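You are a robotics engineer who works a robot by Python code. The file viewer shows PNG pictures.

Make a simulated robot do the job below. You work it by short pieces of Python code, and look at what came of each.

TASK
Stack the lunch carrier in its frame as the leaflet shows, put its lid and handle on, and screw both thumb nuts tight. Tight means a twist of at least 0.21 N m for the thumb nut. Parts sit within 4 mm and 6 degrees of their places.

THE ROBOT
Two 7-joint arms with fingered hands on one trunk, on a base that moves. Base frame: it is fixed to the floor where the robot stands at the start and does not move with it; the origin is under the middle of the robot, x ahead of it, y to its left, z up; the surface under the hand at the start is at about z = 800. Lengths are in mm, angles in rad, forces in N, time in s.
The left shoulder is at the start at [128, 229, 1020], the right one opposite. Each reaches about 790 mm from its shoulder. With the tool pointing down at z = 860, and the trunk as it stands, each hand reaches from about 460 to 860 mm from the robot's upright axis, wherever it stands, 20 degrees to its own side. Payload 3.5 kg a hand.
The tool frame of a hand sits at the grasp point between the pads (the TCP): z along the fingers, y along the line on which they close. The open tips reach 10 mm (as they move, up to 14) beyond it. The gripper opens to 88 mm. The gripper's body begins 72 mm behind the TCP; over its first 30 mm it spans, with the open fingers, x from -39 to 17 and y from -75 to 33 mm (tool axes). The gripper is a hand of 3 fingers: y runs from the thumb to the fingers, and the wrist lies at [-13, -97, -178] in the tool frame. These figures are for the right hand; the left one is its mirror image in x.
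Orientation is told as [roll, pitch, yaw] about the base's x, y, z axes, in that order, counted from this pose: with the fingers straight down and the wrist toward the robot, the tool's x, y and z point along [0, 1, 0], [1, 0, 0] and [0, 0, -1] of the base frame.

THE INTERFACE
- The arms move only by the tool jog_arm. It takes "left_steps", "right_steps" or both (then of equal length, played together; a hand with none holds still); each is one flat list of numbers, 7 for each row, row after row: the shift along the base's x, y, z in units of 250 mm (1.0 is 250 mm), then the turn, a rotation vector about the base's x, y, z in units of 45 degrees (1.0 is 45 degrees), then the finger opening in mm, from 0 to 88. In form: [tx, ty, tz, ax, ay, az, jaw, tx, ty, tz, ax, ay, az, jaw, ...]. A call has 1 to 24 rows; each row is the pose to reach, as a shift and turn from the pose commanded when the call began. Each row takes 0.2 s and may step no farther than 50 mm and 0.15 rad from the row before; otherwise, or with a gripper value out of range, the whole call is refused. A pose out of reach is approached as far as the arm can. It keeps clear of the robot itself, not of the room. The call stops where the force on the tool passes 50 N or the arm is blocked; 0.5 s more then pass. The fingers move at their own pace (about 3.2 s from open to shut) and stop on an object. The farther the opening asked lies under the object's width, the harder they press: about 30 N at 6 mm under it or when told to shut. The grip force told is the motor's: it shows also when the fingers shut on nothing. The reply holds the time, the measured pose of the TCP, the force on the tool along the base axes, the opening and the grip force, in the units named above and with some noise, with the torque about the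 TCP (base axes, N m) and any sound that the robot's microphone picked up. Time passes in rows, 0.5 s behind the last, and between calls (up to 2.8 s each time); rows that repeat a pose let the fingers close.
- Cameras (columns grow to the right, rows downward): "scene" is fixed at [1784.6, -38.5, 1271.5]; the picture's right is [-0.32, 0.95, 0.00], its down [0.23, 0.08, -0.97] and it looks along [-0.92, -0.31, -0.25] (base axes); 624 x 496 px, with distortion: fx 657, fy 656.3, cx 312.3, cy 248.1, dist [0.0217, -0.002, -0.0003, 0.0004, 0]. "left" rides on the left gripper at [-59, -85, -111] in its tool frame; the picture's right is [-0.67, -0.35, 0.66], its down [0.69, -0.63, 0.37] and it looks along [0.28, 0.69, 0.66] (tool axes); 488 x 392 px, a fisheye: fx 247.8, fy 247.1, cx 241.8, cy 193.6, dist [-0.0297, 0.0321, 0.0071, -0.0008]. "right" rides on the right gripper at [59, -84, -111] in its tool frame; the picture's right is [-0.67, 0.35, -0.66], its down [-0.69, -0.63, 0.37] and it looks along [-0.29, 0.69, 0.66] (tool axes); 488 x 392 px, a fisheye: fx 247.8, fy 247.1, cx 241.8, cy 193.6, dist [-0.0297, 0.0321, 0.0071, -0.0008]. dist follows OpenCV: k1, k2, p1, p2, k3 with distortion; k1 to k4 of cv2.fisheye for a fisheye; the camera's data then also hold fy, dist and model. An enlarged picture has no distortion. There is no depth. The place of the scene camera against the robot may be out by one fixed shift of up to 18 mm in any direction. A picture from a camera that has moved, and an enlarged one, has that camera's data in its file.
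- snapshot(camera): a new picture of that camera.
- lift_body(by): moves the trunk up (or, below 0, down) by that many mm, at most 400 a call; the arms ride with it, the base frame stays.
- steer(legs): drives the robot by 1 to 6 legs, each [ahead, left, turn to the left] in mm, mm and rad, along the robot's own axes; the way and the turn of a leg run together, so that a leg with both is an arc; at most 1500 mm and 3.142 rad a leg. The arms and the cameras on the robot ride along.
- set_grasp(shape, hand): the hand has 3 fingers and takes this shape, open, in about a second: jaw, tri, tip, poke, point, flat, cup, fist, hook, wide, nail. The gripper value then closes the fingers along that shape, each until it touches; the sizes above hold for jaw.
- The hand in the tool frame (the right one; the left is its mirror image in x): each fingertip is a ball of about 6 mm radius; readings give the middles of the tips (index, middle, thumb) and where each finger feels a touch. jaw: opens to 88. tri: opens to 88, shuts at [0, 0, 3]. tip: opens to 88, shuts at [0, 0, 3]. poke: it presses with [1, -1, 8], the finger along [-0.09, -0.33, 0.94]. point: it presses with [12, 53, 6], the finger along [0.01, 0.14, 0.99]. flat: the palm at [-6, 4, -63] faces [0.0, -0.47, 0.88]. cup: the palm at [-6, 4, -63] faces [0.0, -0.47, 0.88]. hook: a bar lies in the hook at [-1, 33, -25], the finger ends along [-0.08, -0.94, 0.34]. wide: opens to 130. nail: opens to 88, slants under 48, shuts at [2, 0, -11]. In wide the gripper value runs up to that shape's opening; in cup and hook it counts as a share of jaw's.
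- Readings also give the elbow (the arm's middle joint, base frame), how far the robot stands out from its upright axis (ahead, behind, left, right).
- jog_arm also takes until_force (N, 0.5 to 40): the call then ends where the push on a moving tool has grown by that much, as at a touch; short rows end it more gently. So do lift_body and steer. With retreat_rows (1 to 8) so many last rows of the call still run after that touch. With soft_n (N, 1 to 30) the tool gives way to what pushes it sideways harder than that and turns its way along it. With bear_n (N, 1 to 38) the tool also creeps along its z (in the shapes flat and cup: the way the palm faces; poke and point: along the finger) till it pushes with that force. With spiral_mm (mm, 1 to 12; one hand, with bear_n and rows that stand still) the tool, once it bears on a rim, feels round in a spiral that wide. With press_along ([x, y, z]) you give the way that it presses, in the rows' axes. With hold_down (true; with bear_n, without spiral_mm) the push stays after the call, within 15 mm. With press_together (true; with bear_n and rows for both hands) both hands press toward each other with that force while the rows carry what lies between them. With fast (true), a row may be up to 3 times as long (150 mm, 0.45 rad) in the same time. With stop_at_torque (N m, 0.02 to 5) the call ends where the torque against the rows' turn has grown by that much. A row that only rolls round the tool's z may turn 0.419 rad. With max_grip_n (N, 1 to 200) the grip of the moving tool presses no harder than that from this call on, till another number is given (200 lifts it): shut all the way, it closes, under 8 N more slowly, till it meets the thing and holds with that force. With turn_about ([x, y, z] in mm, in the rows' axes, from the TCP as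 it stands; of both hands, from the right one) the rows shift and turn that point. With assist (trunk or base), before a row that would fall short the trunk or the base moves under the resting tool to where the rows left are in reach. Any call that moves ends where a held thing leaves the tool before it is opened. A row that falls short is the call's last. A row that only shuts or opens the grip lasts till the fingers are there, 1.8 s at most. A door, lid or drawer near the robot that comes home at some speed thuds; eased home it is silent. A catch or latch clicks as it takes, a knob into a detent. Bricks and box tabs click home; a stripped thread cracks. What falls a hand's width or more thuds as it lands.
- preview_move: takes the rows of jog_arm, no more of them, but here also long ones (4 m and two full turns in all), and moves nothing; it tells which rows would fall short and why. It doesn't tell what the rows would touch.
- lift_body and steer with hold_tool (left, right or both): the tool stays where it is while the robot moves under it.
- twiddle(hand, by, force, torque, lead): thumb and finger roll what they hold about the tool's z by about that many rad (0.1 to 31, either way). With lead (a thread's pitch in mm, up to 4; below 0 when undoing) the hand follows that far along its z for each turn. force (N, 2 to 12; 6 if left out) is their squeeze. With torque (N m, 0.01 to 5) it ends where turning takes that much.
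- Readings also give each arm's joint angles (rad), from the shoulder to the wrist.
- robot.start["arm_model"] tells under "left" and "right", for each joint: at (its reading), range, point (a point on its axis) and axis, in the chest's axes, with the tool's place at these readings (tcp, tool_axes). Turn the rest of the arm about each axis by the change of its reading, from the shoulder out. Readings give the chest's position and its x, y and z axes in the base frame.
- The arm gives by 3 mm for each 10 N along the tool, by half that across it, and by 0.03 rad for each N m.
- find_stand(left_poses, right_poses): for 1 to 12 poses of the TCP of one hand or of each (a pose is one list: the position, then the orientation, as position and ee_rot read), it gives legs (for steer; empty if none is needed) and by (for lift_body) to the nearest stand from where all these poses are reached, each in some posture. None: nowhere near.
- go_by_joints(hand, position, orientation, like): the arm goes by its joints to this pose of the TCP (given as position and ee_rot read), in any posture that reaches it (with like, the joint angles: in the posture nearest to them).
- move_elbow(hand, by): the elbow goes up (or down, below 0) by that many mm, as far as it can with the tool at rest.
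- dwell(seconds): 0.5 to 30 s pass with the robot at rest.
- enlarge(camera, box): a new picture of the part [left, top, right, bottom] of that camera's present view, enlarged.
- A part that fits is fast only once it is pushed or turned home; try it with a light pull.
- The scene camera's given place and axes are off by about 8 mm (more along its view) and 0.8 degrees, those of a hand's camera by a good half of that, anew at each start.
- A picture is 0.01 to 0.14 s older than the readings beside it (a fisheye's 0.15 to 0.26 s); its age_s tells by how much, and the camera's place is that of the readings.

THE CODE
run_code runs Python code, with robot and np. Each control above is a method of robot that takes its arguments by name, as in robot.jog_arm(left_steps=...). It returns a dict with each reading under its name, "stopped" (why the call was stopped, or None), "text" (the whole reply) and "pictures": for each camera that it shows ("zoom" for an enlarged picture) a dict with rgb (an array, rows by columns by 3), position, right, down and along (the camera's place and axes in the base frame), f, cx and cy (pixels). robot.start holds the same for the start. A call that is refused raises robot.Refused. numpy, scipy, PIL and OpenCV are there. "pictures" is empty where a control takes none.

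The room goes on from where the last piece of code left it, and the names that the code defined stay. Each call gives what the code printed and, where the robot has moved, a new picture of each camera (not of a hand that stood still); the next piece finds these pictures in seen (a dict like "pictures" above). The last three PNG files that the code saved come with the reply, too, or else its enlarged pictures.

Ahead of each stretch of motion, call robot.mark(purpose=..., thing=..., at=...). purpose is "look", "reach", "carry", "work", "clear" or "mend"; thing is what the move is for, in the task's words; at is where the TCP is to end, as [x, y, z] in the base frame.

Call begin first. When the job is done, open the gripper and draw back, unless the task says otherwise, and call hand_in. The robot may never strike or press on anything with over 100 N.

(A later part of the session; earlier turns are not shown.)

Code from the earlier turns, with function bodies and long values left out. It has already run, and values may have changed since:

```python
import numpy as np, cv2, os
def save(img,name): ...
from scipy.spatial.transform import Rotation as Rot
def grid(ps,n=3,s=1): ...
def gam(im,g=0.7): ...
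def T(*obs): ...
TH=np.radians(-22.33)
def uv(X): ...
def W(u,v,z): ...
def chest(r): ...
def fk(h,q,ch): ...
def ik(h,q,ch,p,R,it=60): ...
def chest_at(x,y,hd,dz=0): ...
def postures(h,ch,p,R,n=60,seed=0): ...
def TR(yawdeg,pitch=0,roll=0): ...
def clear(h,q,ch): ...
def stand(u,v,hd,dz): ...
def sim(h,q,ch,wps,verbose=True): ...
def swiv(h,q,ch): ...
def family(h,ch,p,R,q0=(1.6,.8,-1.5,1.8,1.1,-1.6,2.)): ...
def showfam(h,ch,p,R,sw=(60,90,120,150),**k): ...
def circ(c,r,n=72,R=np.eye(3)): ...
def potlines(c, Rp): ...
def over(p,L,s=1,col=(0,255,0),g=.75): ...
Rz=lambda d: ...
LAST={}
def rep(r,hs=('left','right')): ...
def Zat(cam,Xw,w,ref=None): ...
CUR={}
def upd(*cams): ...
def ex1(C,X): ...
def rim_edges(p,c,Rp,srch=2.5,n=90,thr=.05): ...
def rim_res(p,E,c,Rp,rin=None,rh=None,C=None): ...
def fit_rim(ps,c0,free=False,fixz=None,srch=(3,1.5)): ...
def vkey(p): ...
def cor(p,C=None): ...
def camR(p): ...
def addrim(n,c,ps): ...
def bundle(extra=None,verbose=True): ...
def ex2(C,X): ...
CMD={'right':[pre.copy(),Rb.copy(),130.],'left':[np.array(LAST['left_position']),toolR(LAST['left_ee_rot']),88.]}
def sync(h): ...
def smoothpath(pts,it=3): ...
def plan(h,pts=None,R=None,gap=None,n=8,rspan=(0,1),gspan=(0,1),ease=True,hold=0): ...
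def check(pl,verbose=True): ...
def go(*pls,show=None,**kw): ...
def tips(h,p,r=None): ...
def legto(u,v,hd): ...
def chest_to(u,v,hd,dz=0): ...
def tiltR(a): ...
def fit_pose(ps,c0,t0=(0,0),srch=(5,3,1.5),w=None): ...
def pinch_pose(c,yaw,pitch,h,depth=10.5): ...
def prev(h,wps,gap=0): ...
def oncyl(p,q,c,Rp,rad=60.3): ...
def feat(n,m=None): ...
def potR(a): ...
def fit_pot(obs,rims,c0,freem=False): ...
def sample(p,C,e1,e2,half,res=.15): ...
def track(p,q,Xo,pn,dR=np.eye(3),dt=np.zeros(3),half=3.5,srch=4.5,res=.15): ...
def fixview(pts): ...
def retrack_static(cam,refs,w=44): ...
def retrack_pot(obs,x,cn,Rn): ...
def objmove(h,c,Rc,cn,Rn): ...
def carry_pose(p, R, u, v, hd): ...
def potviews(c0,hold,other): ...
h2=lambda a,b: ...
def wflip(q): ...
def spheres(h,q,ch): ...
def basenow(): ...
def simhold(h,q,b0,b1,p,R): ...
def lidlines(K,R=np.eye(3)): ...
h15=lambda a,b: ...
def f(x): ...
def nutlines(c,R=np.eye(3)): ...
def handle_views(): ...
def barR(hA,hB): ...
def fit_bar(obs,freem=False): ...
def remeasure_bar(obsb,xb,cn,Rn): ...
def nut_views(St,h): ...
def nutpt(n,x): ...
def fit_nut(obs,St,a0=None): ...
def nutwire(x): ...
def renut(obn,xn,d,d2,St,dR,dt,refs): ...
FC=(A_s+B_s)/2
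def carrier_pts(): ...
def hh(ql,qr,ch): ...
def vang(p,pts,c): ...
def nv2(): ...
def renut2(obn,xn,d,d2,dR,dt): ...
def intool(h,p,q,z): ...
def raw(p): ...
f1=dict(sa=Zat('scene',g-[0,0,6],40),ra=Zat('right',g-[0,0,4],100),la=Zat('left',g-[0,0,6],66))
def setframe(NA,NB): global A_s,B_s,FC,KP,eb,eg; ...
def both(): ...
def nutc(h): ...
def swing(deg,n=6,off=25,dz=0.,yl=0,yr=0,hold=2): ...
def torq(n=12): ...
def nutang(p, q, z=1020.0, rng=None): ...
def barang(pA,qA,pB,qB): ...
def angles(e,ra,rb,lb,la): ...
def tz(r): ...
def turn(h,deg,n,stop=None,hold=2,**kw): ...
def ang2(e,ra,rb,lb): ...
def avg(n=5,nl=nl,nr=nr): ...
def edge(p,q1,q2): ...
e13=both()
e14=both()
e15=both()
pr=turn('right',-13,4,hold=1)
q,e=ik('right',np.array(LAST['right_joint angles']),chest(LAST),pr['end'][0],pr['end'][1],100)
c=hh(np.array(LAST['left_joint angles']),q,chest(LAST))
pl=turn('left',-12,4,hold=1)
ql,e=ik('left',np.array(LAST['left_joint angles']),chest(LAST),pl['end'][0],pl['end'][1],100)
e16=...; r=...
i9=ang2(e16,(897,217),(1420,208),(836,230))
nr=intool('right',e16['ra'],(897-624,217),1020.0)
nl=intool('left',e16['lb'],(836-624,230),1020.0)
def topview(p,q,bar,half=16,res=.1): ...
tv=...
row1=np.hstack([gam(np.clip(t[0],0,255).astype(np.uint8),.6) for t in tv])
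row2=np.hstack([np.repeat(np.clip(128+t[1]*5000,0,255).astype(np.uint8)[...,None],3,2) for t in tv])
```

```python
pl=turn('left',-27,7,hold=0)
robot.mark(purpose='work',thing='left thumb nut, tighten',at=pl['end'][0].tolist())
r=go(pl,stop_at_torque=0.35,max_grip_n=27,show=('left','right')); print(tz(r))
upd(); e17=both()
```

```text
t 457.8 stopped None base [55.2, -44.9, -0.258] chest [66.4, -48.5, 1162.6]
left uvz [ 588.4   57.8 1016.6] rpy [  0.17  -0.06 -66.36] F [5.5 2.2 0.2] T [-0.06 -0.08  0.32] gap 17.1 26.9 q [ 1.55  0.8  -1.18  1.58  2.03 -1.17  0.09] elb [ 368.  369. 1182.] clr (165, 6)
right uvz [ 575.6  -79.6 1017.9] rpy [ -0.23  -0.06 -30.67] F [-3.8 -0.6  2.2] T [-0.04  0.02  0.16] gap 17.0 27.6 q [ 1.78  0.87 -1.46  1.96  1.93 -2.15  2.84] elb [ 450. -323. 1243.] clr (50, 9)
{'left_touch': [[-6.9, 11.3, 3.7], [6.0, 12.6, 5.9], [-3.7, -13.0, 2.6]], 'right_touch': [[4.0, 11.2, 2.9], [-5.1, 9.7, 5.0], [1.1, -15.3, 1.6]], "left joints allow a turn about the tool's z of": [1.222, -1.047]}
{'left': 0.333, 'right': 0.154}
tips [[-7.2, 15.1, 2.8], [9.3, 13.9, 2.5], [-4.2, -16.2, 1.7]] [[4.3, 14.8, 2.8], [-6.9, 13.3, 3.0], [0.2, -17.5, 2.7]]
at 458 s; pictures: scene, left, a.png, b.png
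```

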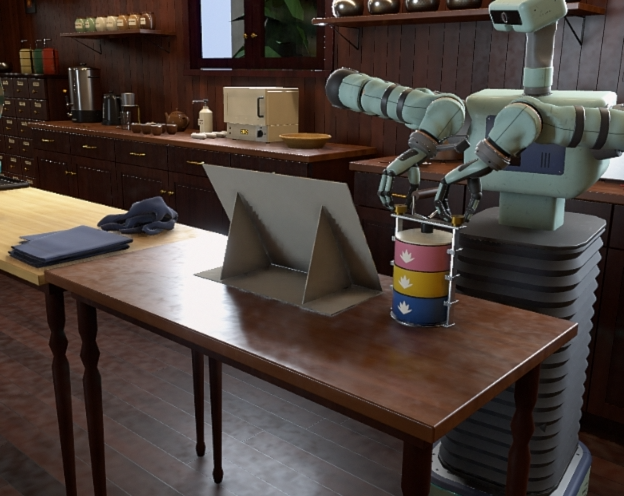

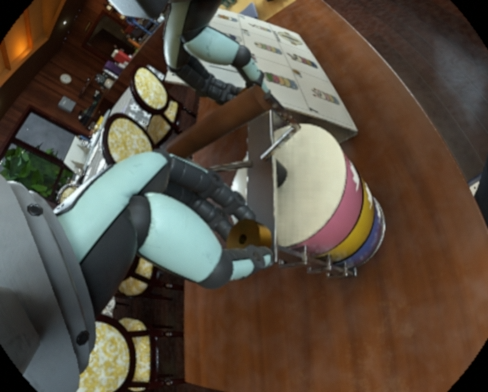

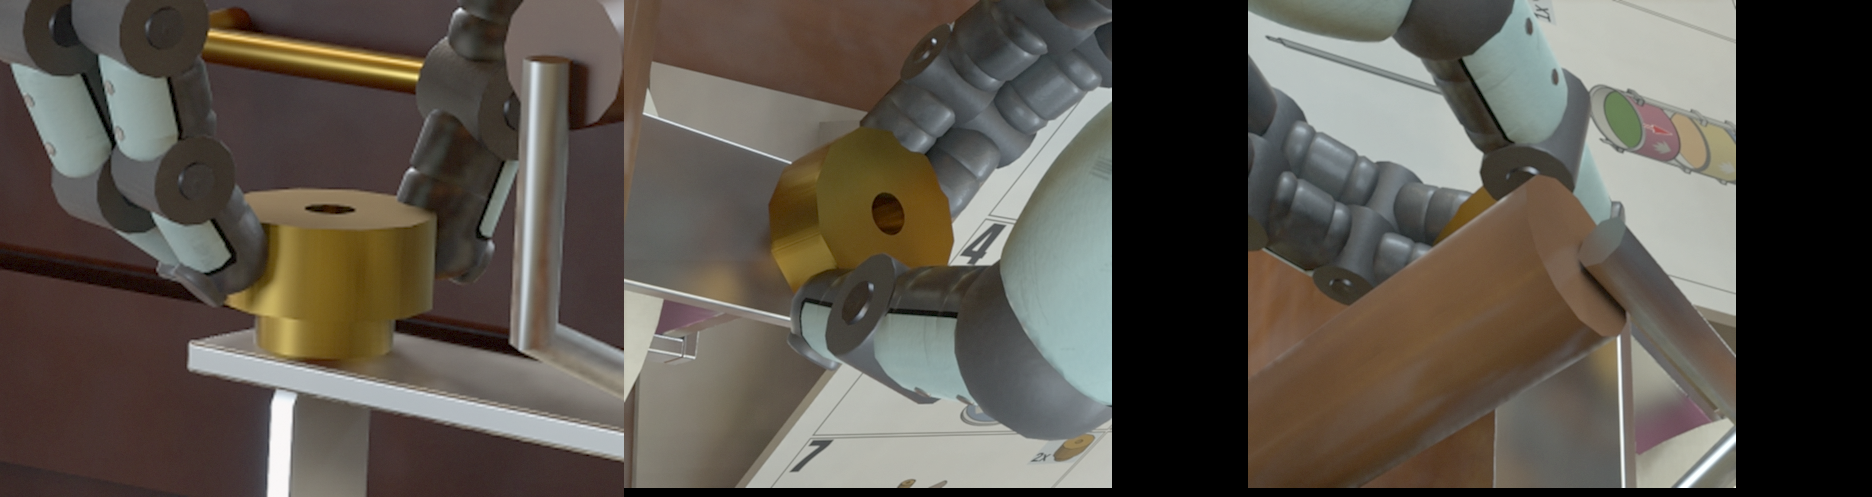

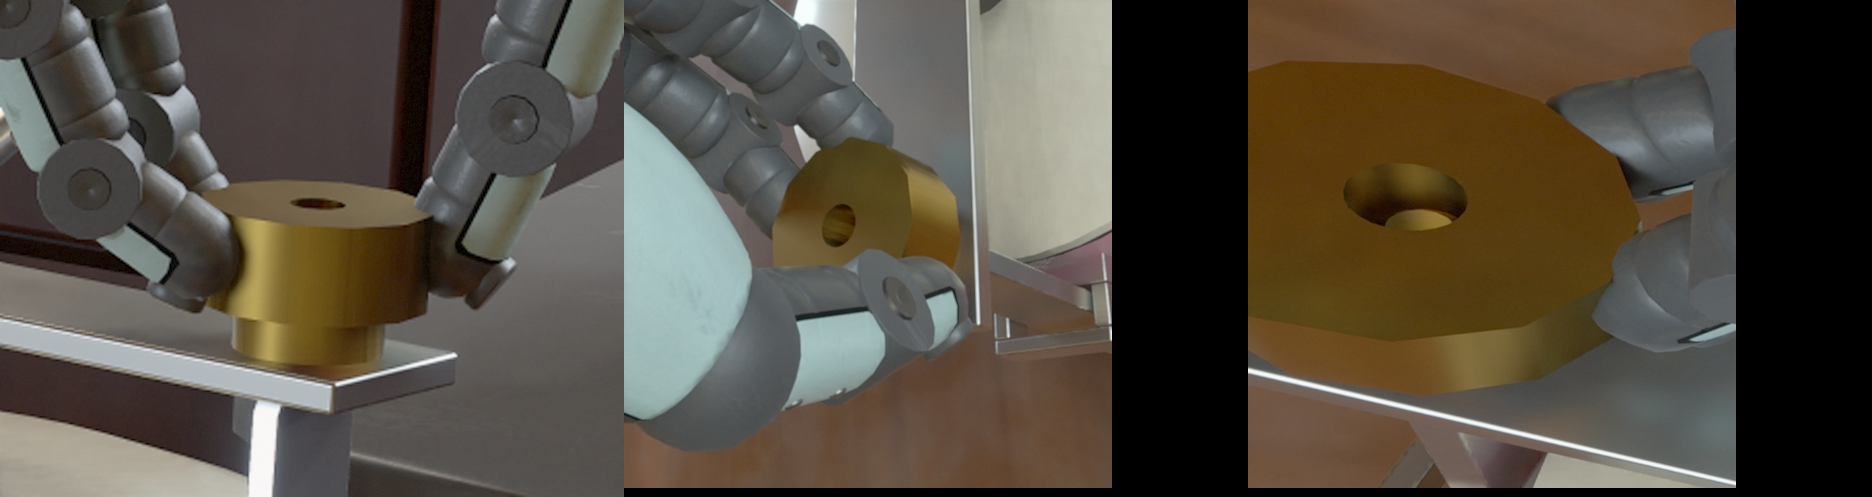

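```python
i10=ang2(e17,(888,214),(1405,197),(839,225))
pr=turn('right',-15,4,hold=0); check(pr)
q,e=ik('right',np.array(LAST['right_joint angles']),chest(LAST),pr['end'][0],pr['end'][1],100); c=hh(np.array(LAST['left_joint angles']),q,chest(LAST)); cl=clear('right',q,chest(LAST)); print(c,cl)
if c[0]>=20 and cl[0]>25 and e<1e-3:
    robot.mark(purpose='work',thing='right thumb nut, tighten',at=pr['end'][0].tolist())
    r=go(pr,stop_at_torque=0.2,show=('left','right')); print(tz(r))
    upd(); e18=both()
```

```text
bar -5.0 {'ra': 24.8, 'lb': 19.0, 'rb': 21.2}
right step 0.2 0.077 clear [46  6] err 0.000 [ 2.07  0.78 -1.82  1.84  2.08 -1.9   2.97] | every row is in reach
(13, array([ 592.,   51., 1097.]), array([ 556.,   26., 1134.])) (46, 6)
at 458 s; pictures: scene
```

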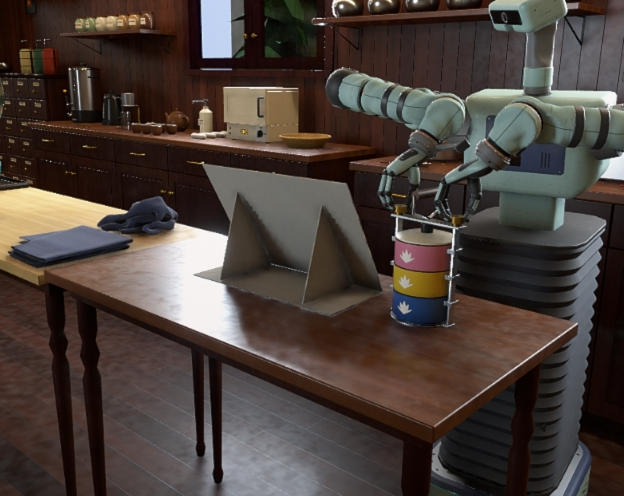

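```python
pl,pr=swing(9,n=4,yl=13,yr=-3,hold=0)
ch=chest(LAST)
q,e=ik('right',np.array(LAST['right_joint angles']),ch,pr['end'][0],pr['end'][1],100); ql,e2_=ik('left',np.array(LAST['left_joint angles']),ch,pl['end'][0],pl['end'][1],100)
c=hh(ql,q,ch); cl=clear('right',q,ch); print(c,cl,e,e2_,q.round(2)); check(pl); check(pr)
if c[0]>=20 and cl[0]>25 and e<1e-3:
    robot.mark(purpose='work',thing='right thumb nut, tighten',at=pr['end'][0].tolist())
    r=go(pl,pr); print(tz(r))
    setframe(nutc('right'),nutc('left'))
    upd(); e18=both()
```

```text
(18, array([ 589.,   50., 1096.]), array([ 550.,   19., 1134.])) (39, 7) 7.217520689321544e-06 3.510360741103879e-06 [ 1.77  0.85 -1.47  1.87  1.93 -2.14  2.84]
left step 2.1 0.067 clear [163   5] err 0.000 [ 1.59  0.84 -1.25  1.69  1.84 -1.09  0.43] | every row is in reach
right step 4.4 0.015 clear [39  5] err 0.000 [ 1.77  0.85 -1.46  1.87  1.93 -2.14  2.84] | every row is in reach
at 458 s; pictures: scene
```

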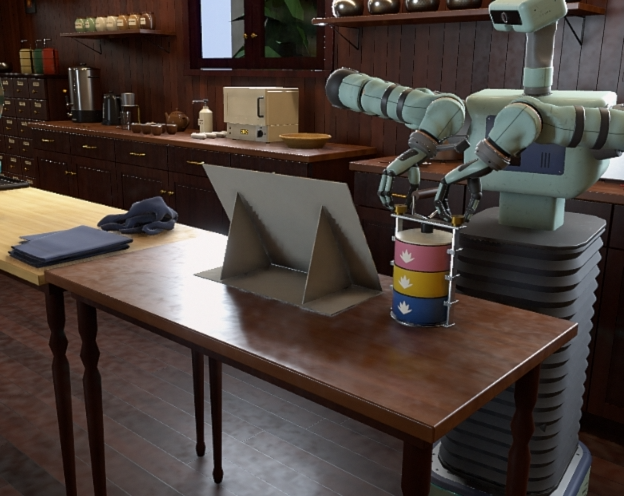

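```python
pr=turn('right',-9,3,hold=0); check(pr)
q,e=ik('right',np.array(LAST['right_joint angles']),ch,pr['end'][0],pr['end'][1],100); c=hh(np.array(LAST['left_joint angles']),q,ch); cl=clear('right',q,ch); print(c,cl)
if c[0]>=20 and cl[0]>25 and e<1e-3:
    robot.mark(purpose='work',thing='right thumb nut, tighten',at=pr['end'][0].tolist())
    r=go(pr,stop_at_torque=0.2,show=('left','right')); print(tz(r))
    upd(); e18=both()
```

```text
right step 0.1 0.052 clear [46  6] err 0.000 [ 1.88  0.83 -1.59  1.89  2.02 -2.1   2.97] | every row is in reach
(21, array([ 592.,   51., 1097.]), array([ 546.,   23., 1134.])) (46, 6)
t 458.7 stopped None base [55.2, -44.9, -0.258] chest [66.8, -48.4, 1162.5]
left uvz [ 588.2   57.5 1016.6] rpy [  0.17  -0.17 -66.36] F [4.2 0.2 0.5] T [-0.02 -0.04  0.34] gap 16.7 27.3 q [ 1.55  0.8  -1.18  1.58  2.03 -1.17  0.09] elb [ 368.  369. 1182.] clr (165, 7)
right uvz [ 575.4  -79.2 1018.2] rpy [ -0.17  -0.06 -39.55] F [-3.2  0.1  0.9] T [-0.03  0.02  0.14] gap 16.4 27.1 q [ 1.85  0.83 -1.54  1.9   2.04 -2.17  3.  ] elb [ 450. -306. 1261.] clr (49, 9)
{'left_touch': [[-5.7, 11.3, 2.1], [6.7, 11.9, 5.5], [0.3, -12.5, 2.1]], 'right_touch': [[6.7, 10.8, 3.3], [-5.2, 10.9, 3.5], [-2.1, -15.1, 2.0]], "right joints allow a turn about the tool's z of": [0.698, -3.142]}
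{'left': 0.349, 'right': 0.135}
tips [[-7.2, 15.1, 2.8], [9.3, 13.9, 2.5], [-0.3, -15.9, 3.0]] [[7.0, 13.7, 3.1], [-5.9, 13.8, 2.9], [-2.5, -18.0, 1.6]]
at 459 s; pictures: scene, right, a.png, b.png
```

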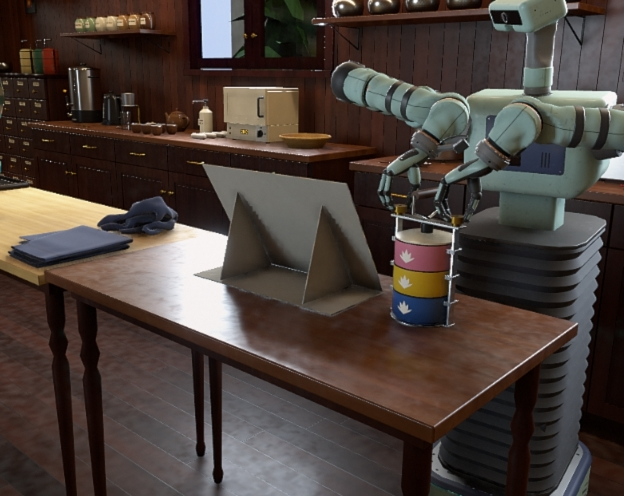

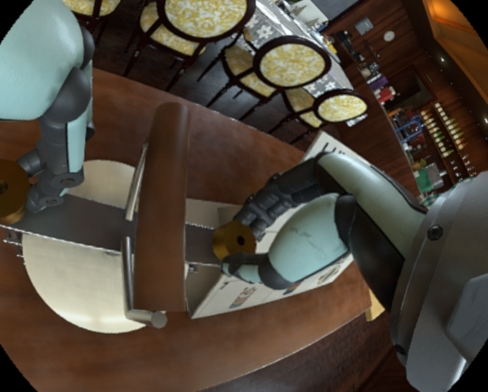

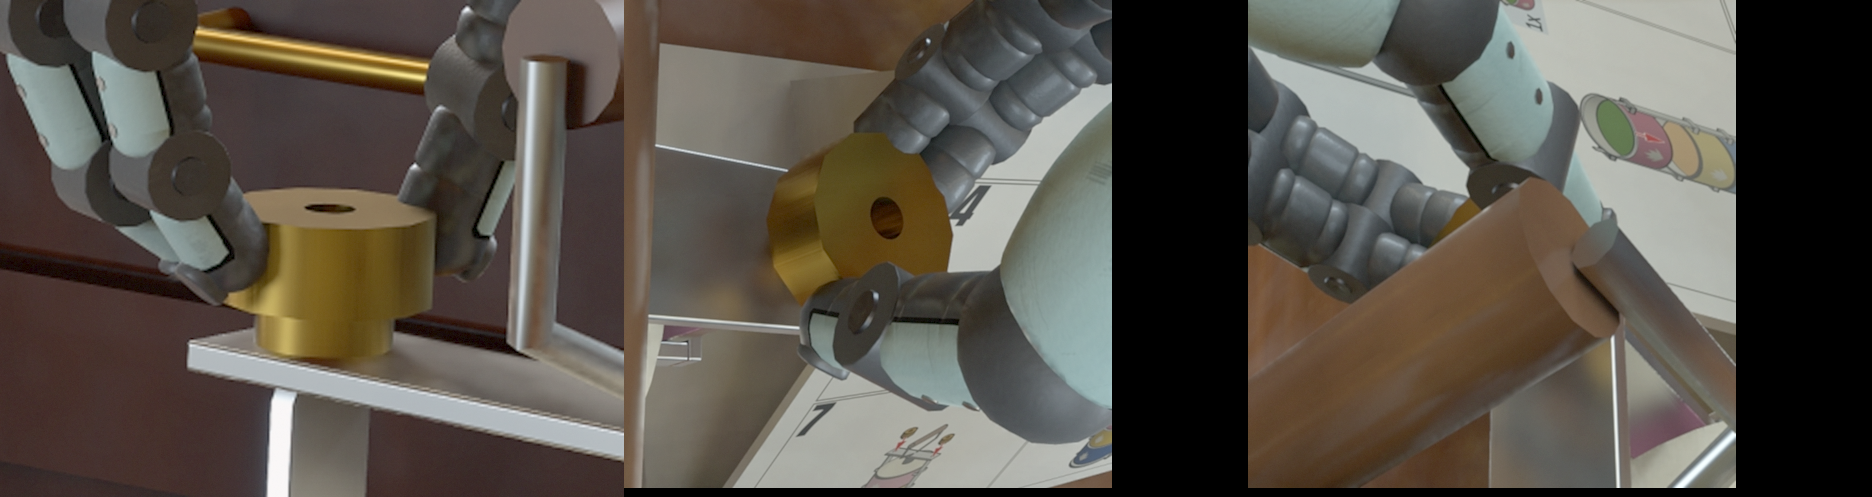

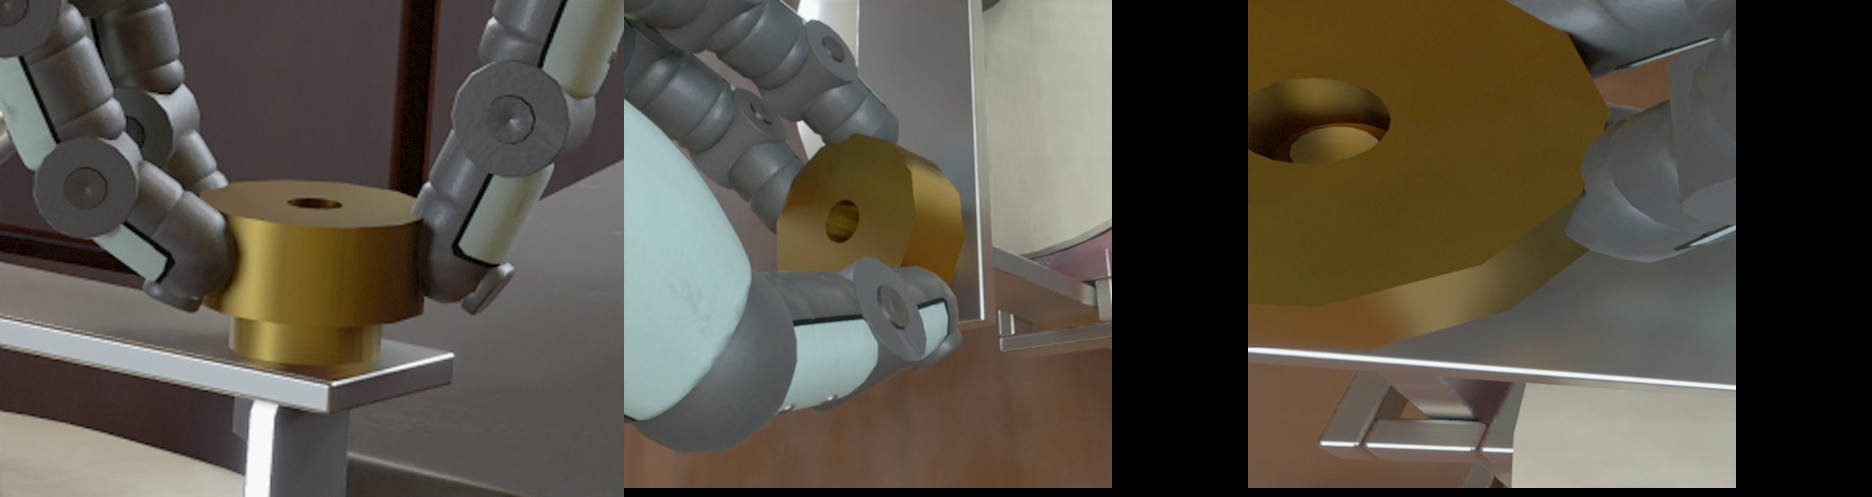

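```python
i11=ang2(e18,(887,218),(1319,120),(843,221))
print('bar edge',edge(e18['ra'],(32,146),(166,171)),'nut',nutang(e18['ra'],(263,218))[0])
print([k for k in LAST if k not in robot.start])
def dy(a,b,box):
    x0,y0,x1,y1=box; A=a['rgb'].astype(np.float32).sum(2); B=b['rgb'].astype(np.float32).sum(2)
    M=cv2.matchTemplate(B[y0-8:y1+8,x0-12:x1+12],A[y0:y1,x0:x1],cv2.TM_CCOEFF_NORMED); j,i=np.unravel_index(M.argmax(),M.shape)
    sub=lambda m,c,p:(m-p)/(2*(m-2*c+p))
    return round(i-12+sub(*M[j,i-1:i+2]),2),round(j-8+sub(*M[j-1:j+2,i]),2),round(float(M.max()),2)
for n,e in(('16',e16),('17',e17),('18',e18)):
    print(n,'hole',dy(e15['sa'],e['sa'],(295,200,355,218)),'bar',dy(e15['sa'],e['sa'],(175,335,225,380)))
```

```text
bar -7.2 {'ra': 24.9, 'lb': 21.5, 'rb': 20.6}
bar edge -7.288132732804684 nut 17.627700457996568
["right joints allow a turn about the tool's z of", 'left_mean force', 'right_mean force', 'right_touch', "left joints allow a turn about the tool's z of", 'stopped in row 24 (right hand)', 'left_touch', 'stopped in row 19 (left hand)', 'stopped in row 9 (left hand)', 'stopped in row 14 (left hand)', 'stopped in row 10 (right hand)', 'stopped in row 7 (left hand)', 'fingers rolled', 'strokes']
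16 hole (np.float64(3.86), np.float64(0.04), 0.99) bar (np.float64(4.06), np.float64(-0.18), 0.99)
17 hole (np.float64(5.54), np.float64(0.25), 0.98) bar (np.float64(5.79), np.float64(-0.04), 0.99)
18 hole (np.float64(5.65), np.float64(-0.32), 0.98) bar (np.float64(5.4), np.float64(-0.78), 0.98)
at 459 s; pictures: none, as the robot has not moved
```

```python
for h in('left','right'): CMD[h][2]=40
PLe=W(530,175,1110); PRe=W(505,-150,1135)
robot.mark(purpose='clear',thing='lunch carrier',at=PRe.tolist())
r=go(plan('left',n=1),plan('right',n=1))
assert r['left_finger_gap']>34 and r['right_finger_gap']>34 and 'left_touch' not in r and 'right_touch' not in r
sync('left'); sync('right')
pl=plan('left',[CMD['left'][0]+W(0,1,24),W(577,100,1080),PLe],R=TR(-40),gap=80,n=12,hold=2,rspan=(.2,1),gspan=(.3,1))
pr=plan('right',[CMD['right'][0]+W(0,0,24),W(557,-98,1097),PRe],R=TR(5),gap=80,n=12,hold=2,rspan=(.12,1),gspan=(.3,1))
check(pl); check(pr)
ql=np.array(LAST['left_joint angles']); qr=np.array(LAST['right_joint angles']); ch=chest(LAST); o=[]
for a,b in zip(pl['rows'],pr['rows']):
    ql,e=ik('left',ql,ch,CMD['left'][0]+a[:3]*250,Rot.from_rotvec(a[3:6]*np.pi/4).as_matrix()@CMD['left'][1])
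    qr,e2_=ik('right',qr,ch,CMD['right'][0]+b[:3]*250,Rot.from_rotvec(b[3:6]*np.pi/4).as_matrix()@CMD['right'][1])
    o.append((hh(ql,qr,ch)[0],*clear('left',ql,ch),*clear('right',qr,ch)))
print(np.array(o).T)
```

```text
t 460.6 stopped None base [55.2, -44.9, -0.258] chest [65.9, -48.6, 1162.6]
left uvz [ 587.8   57.4 1017.7] rpy [  0.11  -0.17 -66.36] F [ 0.3  0.8 -1.1] T [ 0.01 -0.01  0.  ] gap 39.1 0.0 q [ 1.55  0.8  -1.18  1.57  2.03 -1.17  0.09] elb [ 368.  369. 1182.] clr (165, 7)
right uvz [ 575.2  -79.7 1018.3] rpy [  0.06   0.11 -39.89] F [-0.2 -0.1  0. ] T [ 0.01 -0.02  0.03] gap 40.1 0.1 q [ 1.86  0.83 -1.54  1.9   2.04 -2.17  3.  ] elb [ 450. -306. 1261.] clr (49, 9)
{'left_mean force': [1.25, -0.06, -0.51], 'right_mean force': [-0.44, 0.54, -0.18], "left joints allow a turn about the tool's z of": [1.222, -1.047], "right joints allow a turn about the tool's z of": [0.698, -3.142]}
left step 18.2 0.061 clear [164   9] err 0.000 [ 1.69  1.29 -1.19  1.97  2.03 -1.22  0.62] | every row is in reach
right step 17.4 0.095 clear [48 10] err 0.000 [ 1.74  1.4  -1.05  2.33  2.02 -1.88  1.99] | every row is in reach
[[ 25  26  36  56  81 109 140 171 201 226 242 248 248 248]
 [164 166 176 190 207 224 243 261 280 297 307 312 312 312]
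 [  9  13  25  43  58  69  80  92 105 118 127 130 130 130]
 [ 48  52  58  65  74  83  92 103 115 126 134 137 137 137]
 [ 10  20  35  48  59  74  91 106 117 128 135 138 138 138]]
at 461 s; pictures: scene, right, left
```

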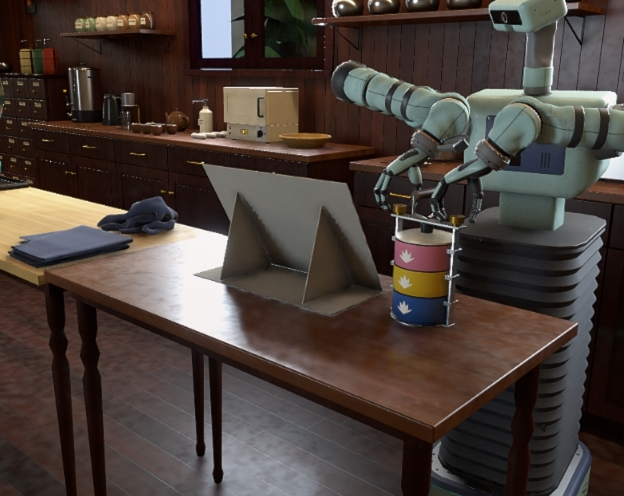

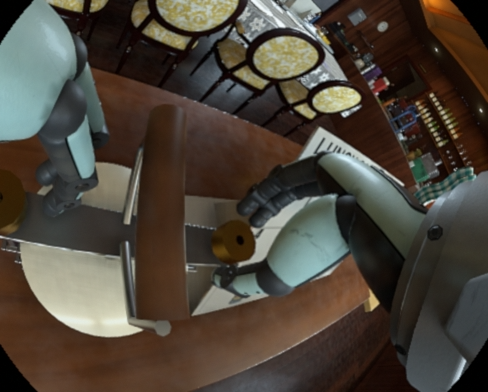

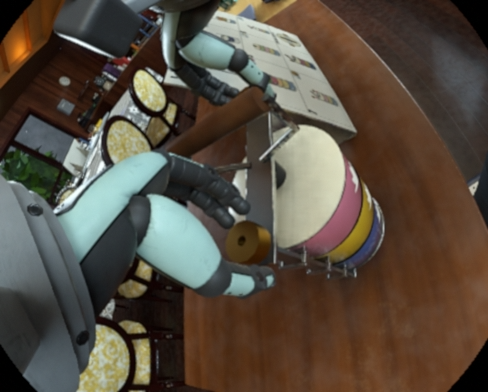

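```python
r=go(pl,pr)
upd()
z1=Zat('scene',FC+[0,0,-85],200); z2=Zat('scene',FC+[0,0,-5],100)
zl=Zat('left',FC+[0,0,-50],190); zr=Zat('right',FC+[0,0,-40],190)
save(gam(grid([z1,z2]),.65),'a.png'); save(gam(grid([zl,zr]),.65),'b.png')
```

```text
t 463.6 stopped None base [55.2, -44.9, -0.258] chest [63.8, -48.1, 1162.7]
left uvz [ 529.3  173.1 1108.7] rpy [  0.06   0.29 -40.58] F [ 0.3 -0.7 -0.9] T [ 0.01 -0.01 -0.02] gap 80.8 0.1 q [ 1.67  1.29 -1.17  1.97  2.04 -1.23  0.62] elb [ 273.  459. 1252.] clr (313, 132)
right uvz [ 505.7 -150.1 1135. ] rpy [-0.23  0.    5.03] F [0.1 0.8 0.5] T [ 0.01 -0.02 -0.02] gap 79.5 0.0 q [ 1.7   1.38 -0.99  2.33  2.04 -1.93  2.01] elb [ 369. -452. 1267.] clr (140, 139)
{'left_mean force': [0.11, -0.07, 0.22], 'right_mean force': [-0.15, -0.04, 0.12], "left joints allow a turn about the tool's z of": [1.222, -2.269], "right joints allow a turn about the tool's z of": [1.571, -1.92]}
at 464 s; pictures: scene, right, left, a.png, b.png
```

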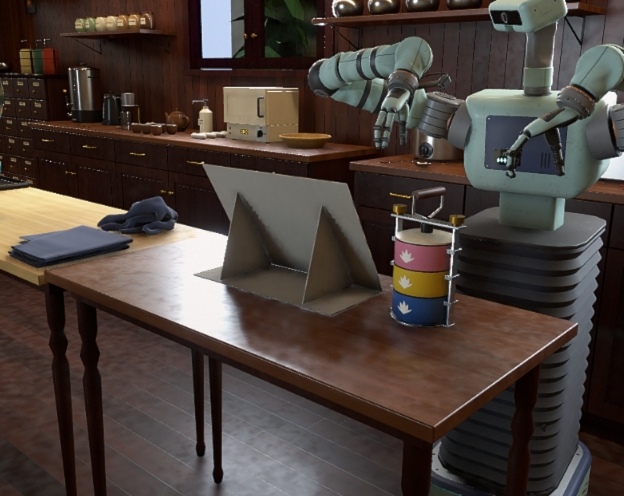

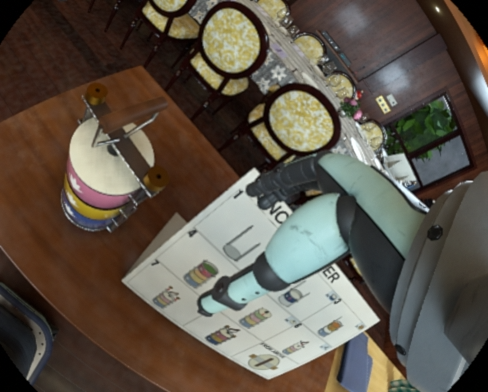

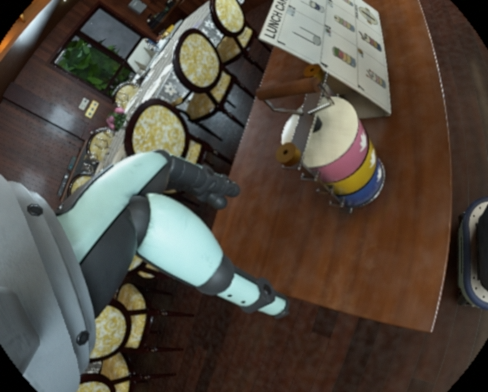

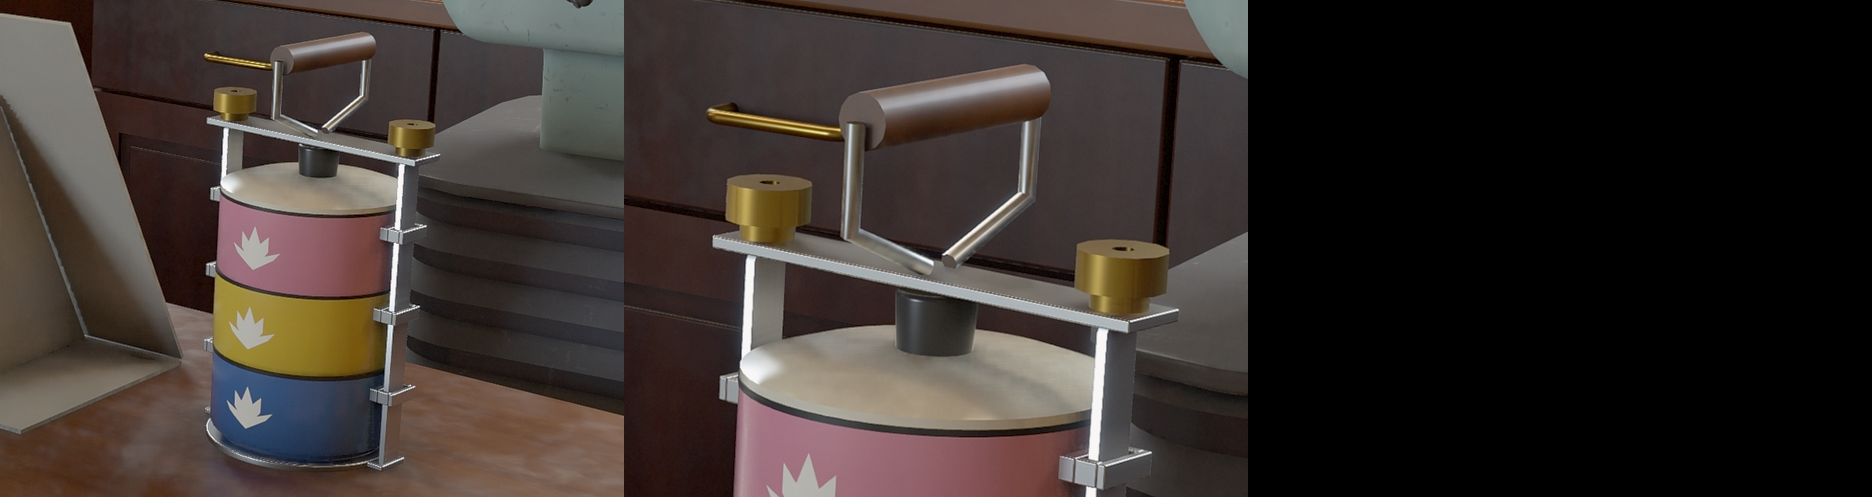

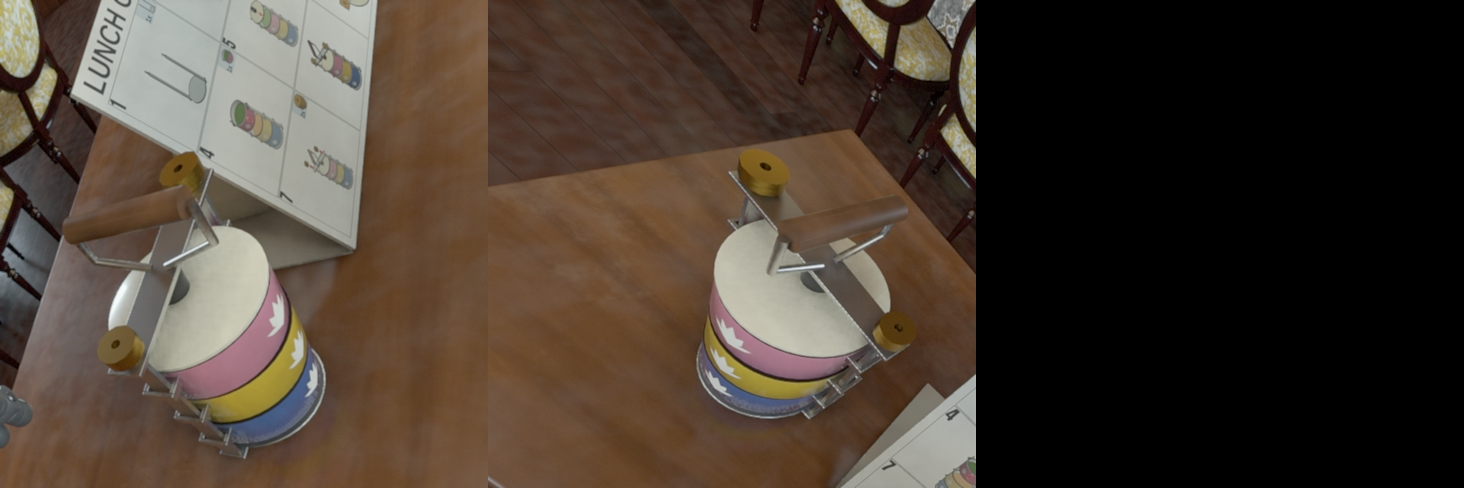

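```python
NA,e1_=T((z2,(769-624,182)),(zl,(178,166)),(zr,(897-488,327))); NB,e2_=T((z2,(1124-624,248)),(zl,(116,345)),(zr,(765-488,166))); print(uv(NA),e1_,uv(NB),e2_)
setframe(NA,NB)
c=FC*[1,1,0]; rt=np.array(CUR['scene']['right'])
a=Zat('scene',c-60*rt+[0,0,962],34); b=Zat('scene',c+60*rt+[0,0,962],34); d=Zat('right',c+[0,0,965],110)
save(gam(grid([a,b,d]),.65),'a.png')
s0=robot.start['pictures']['scene']['rgb']; s1=CUR['scene']['rgb']
save(np.hstack([s0,s1,(s0//2+s1//2)]),'b.png')
```

```text
[ 575.855  -77.809 1020.217] [0.2, 0.5, 0.6] [ 588.252   58.21  1019.645] [1.1, 1.8, 1.5]
A [ 575.9  -77.8 1014.4] B [ 588.3   58.2 1014.6] span 136.6 heading -5.2 moved 25.9
at 464 s; pictures: a.png, b.png
```

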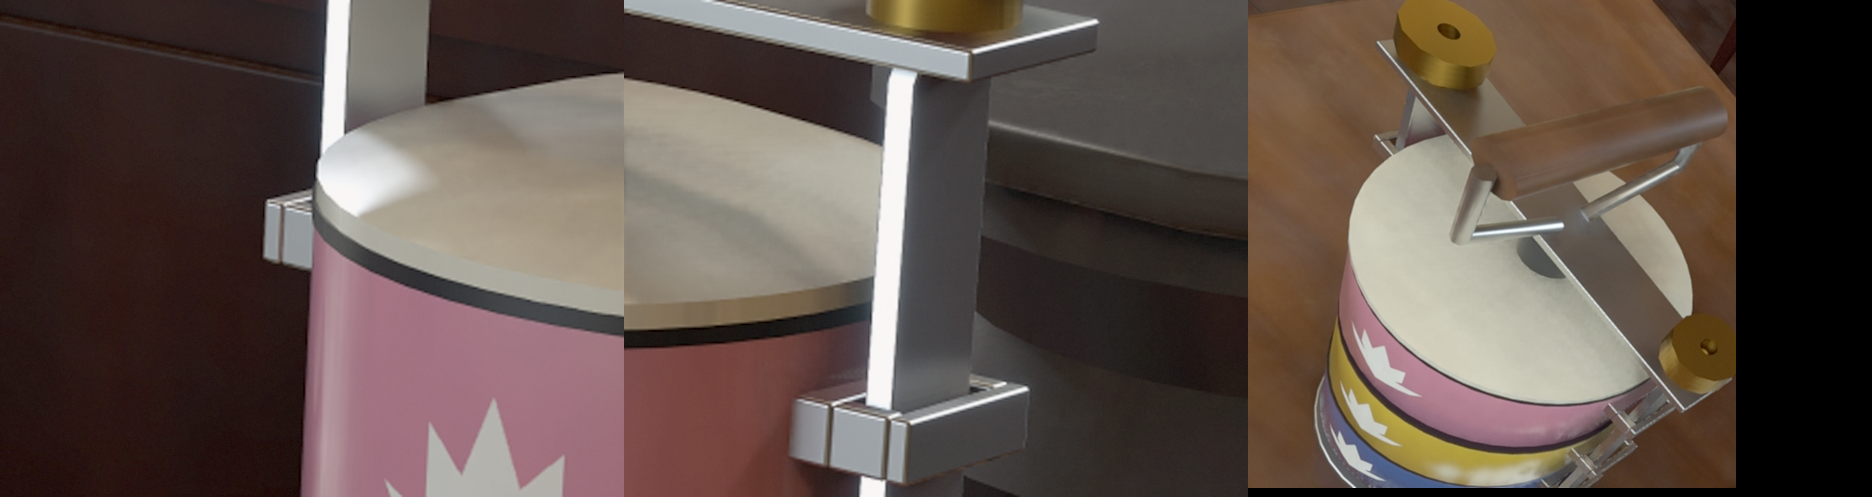

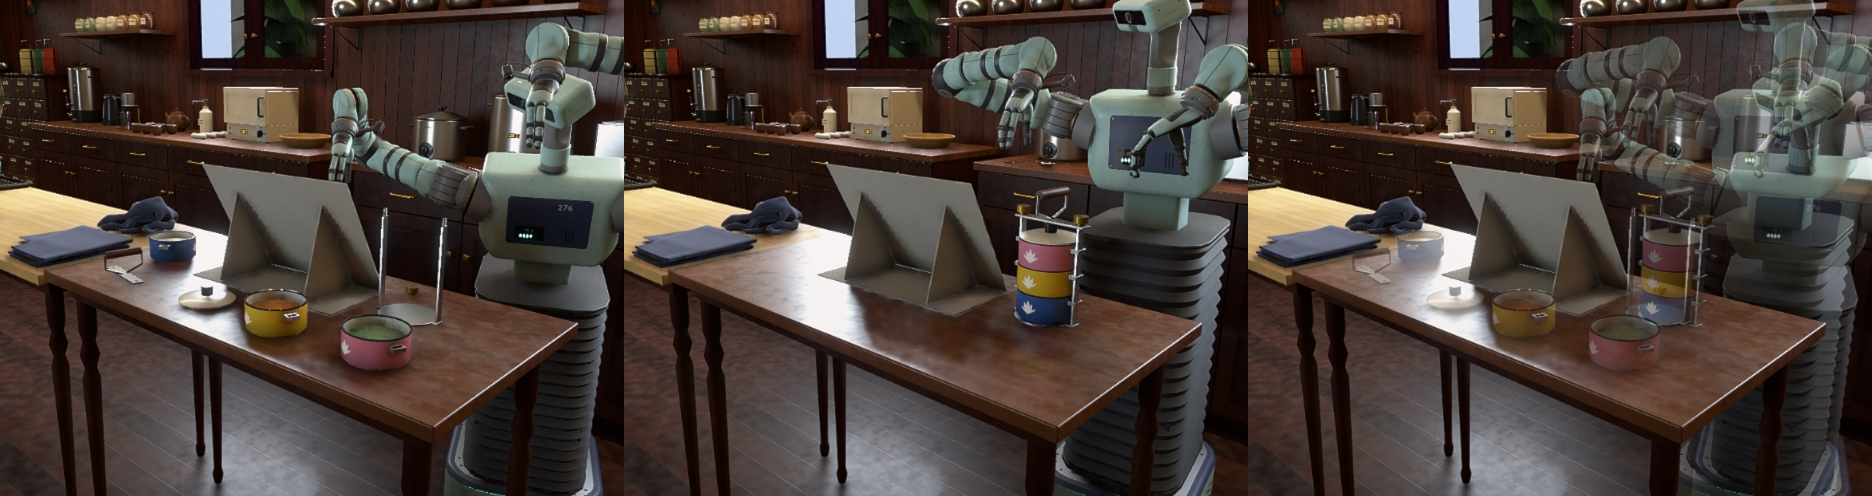

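Request:
hand_in()

```text
Handed in.
```

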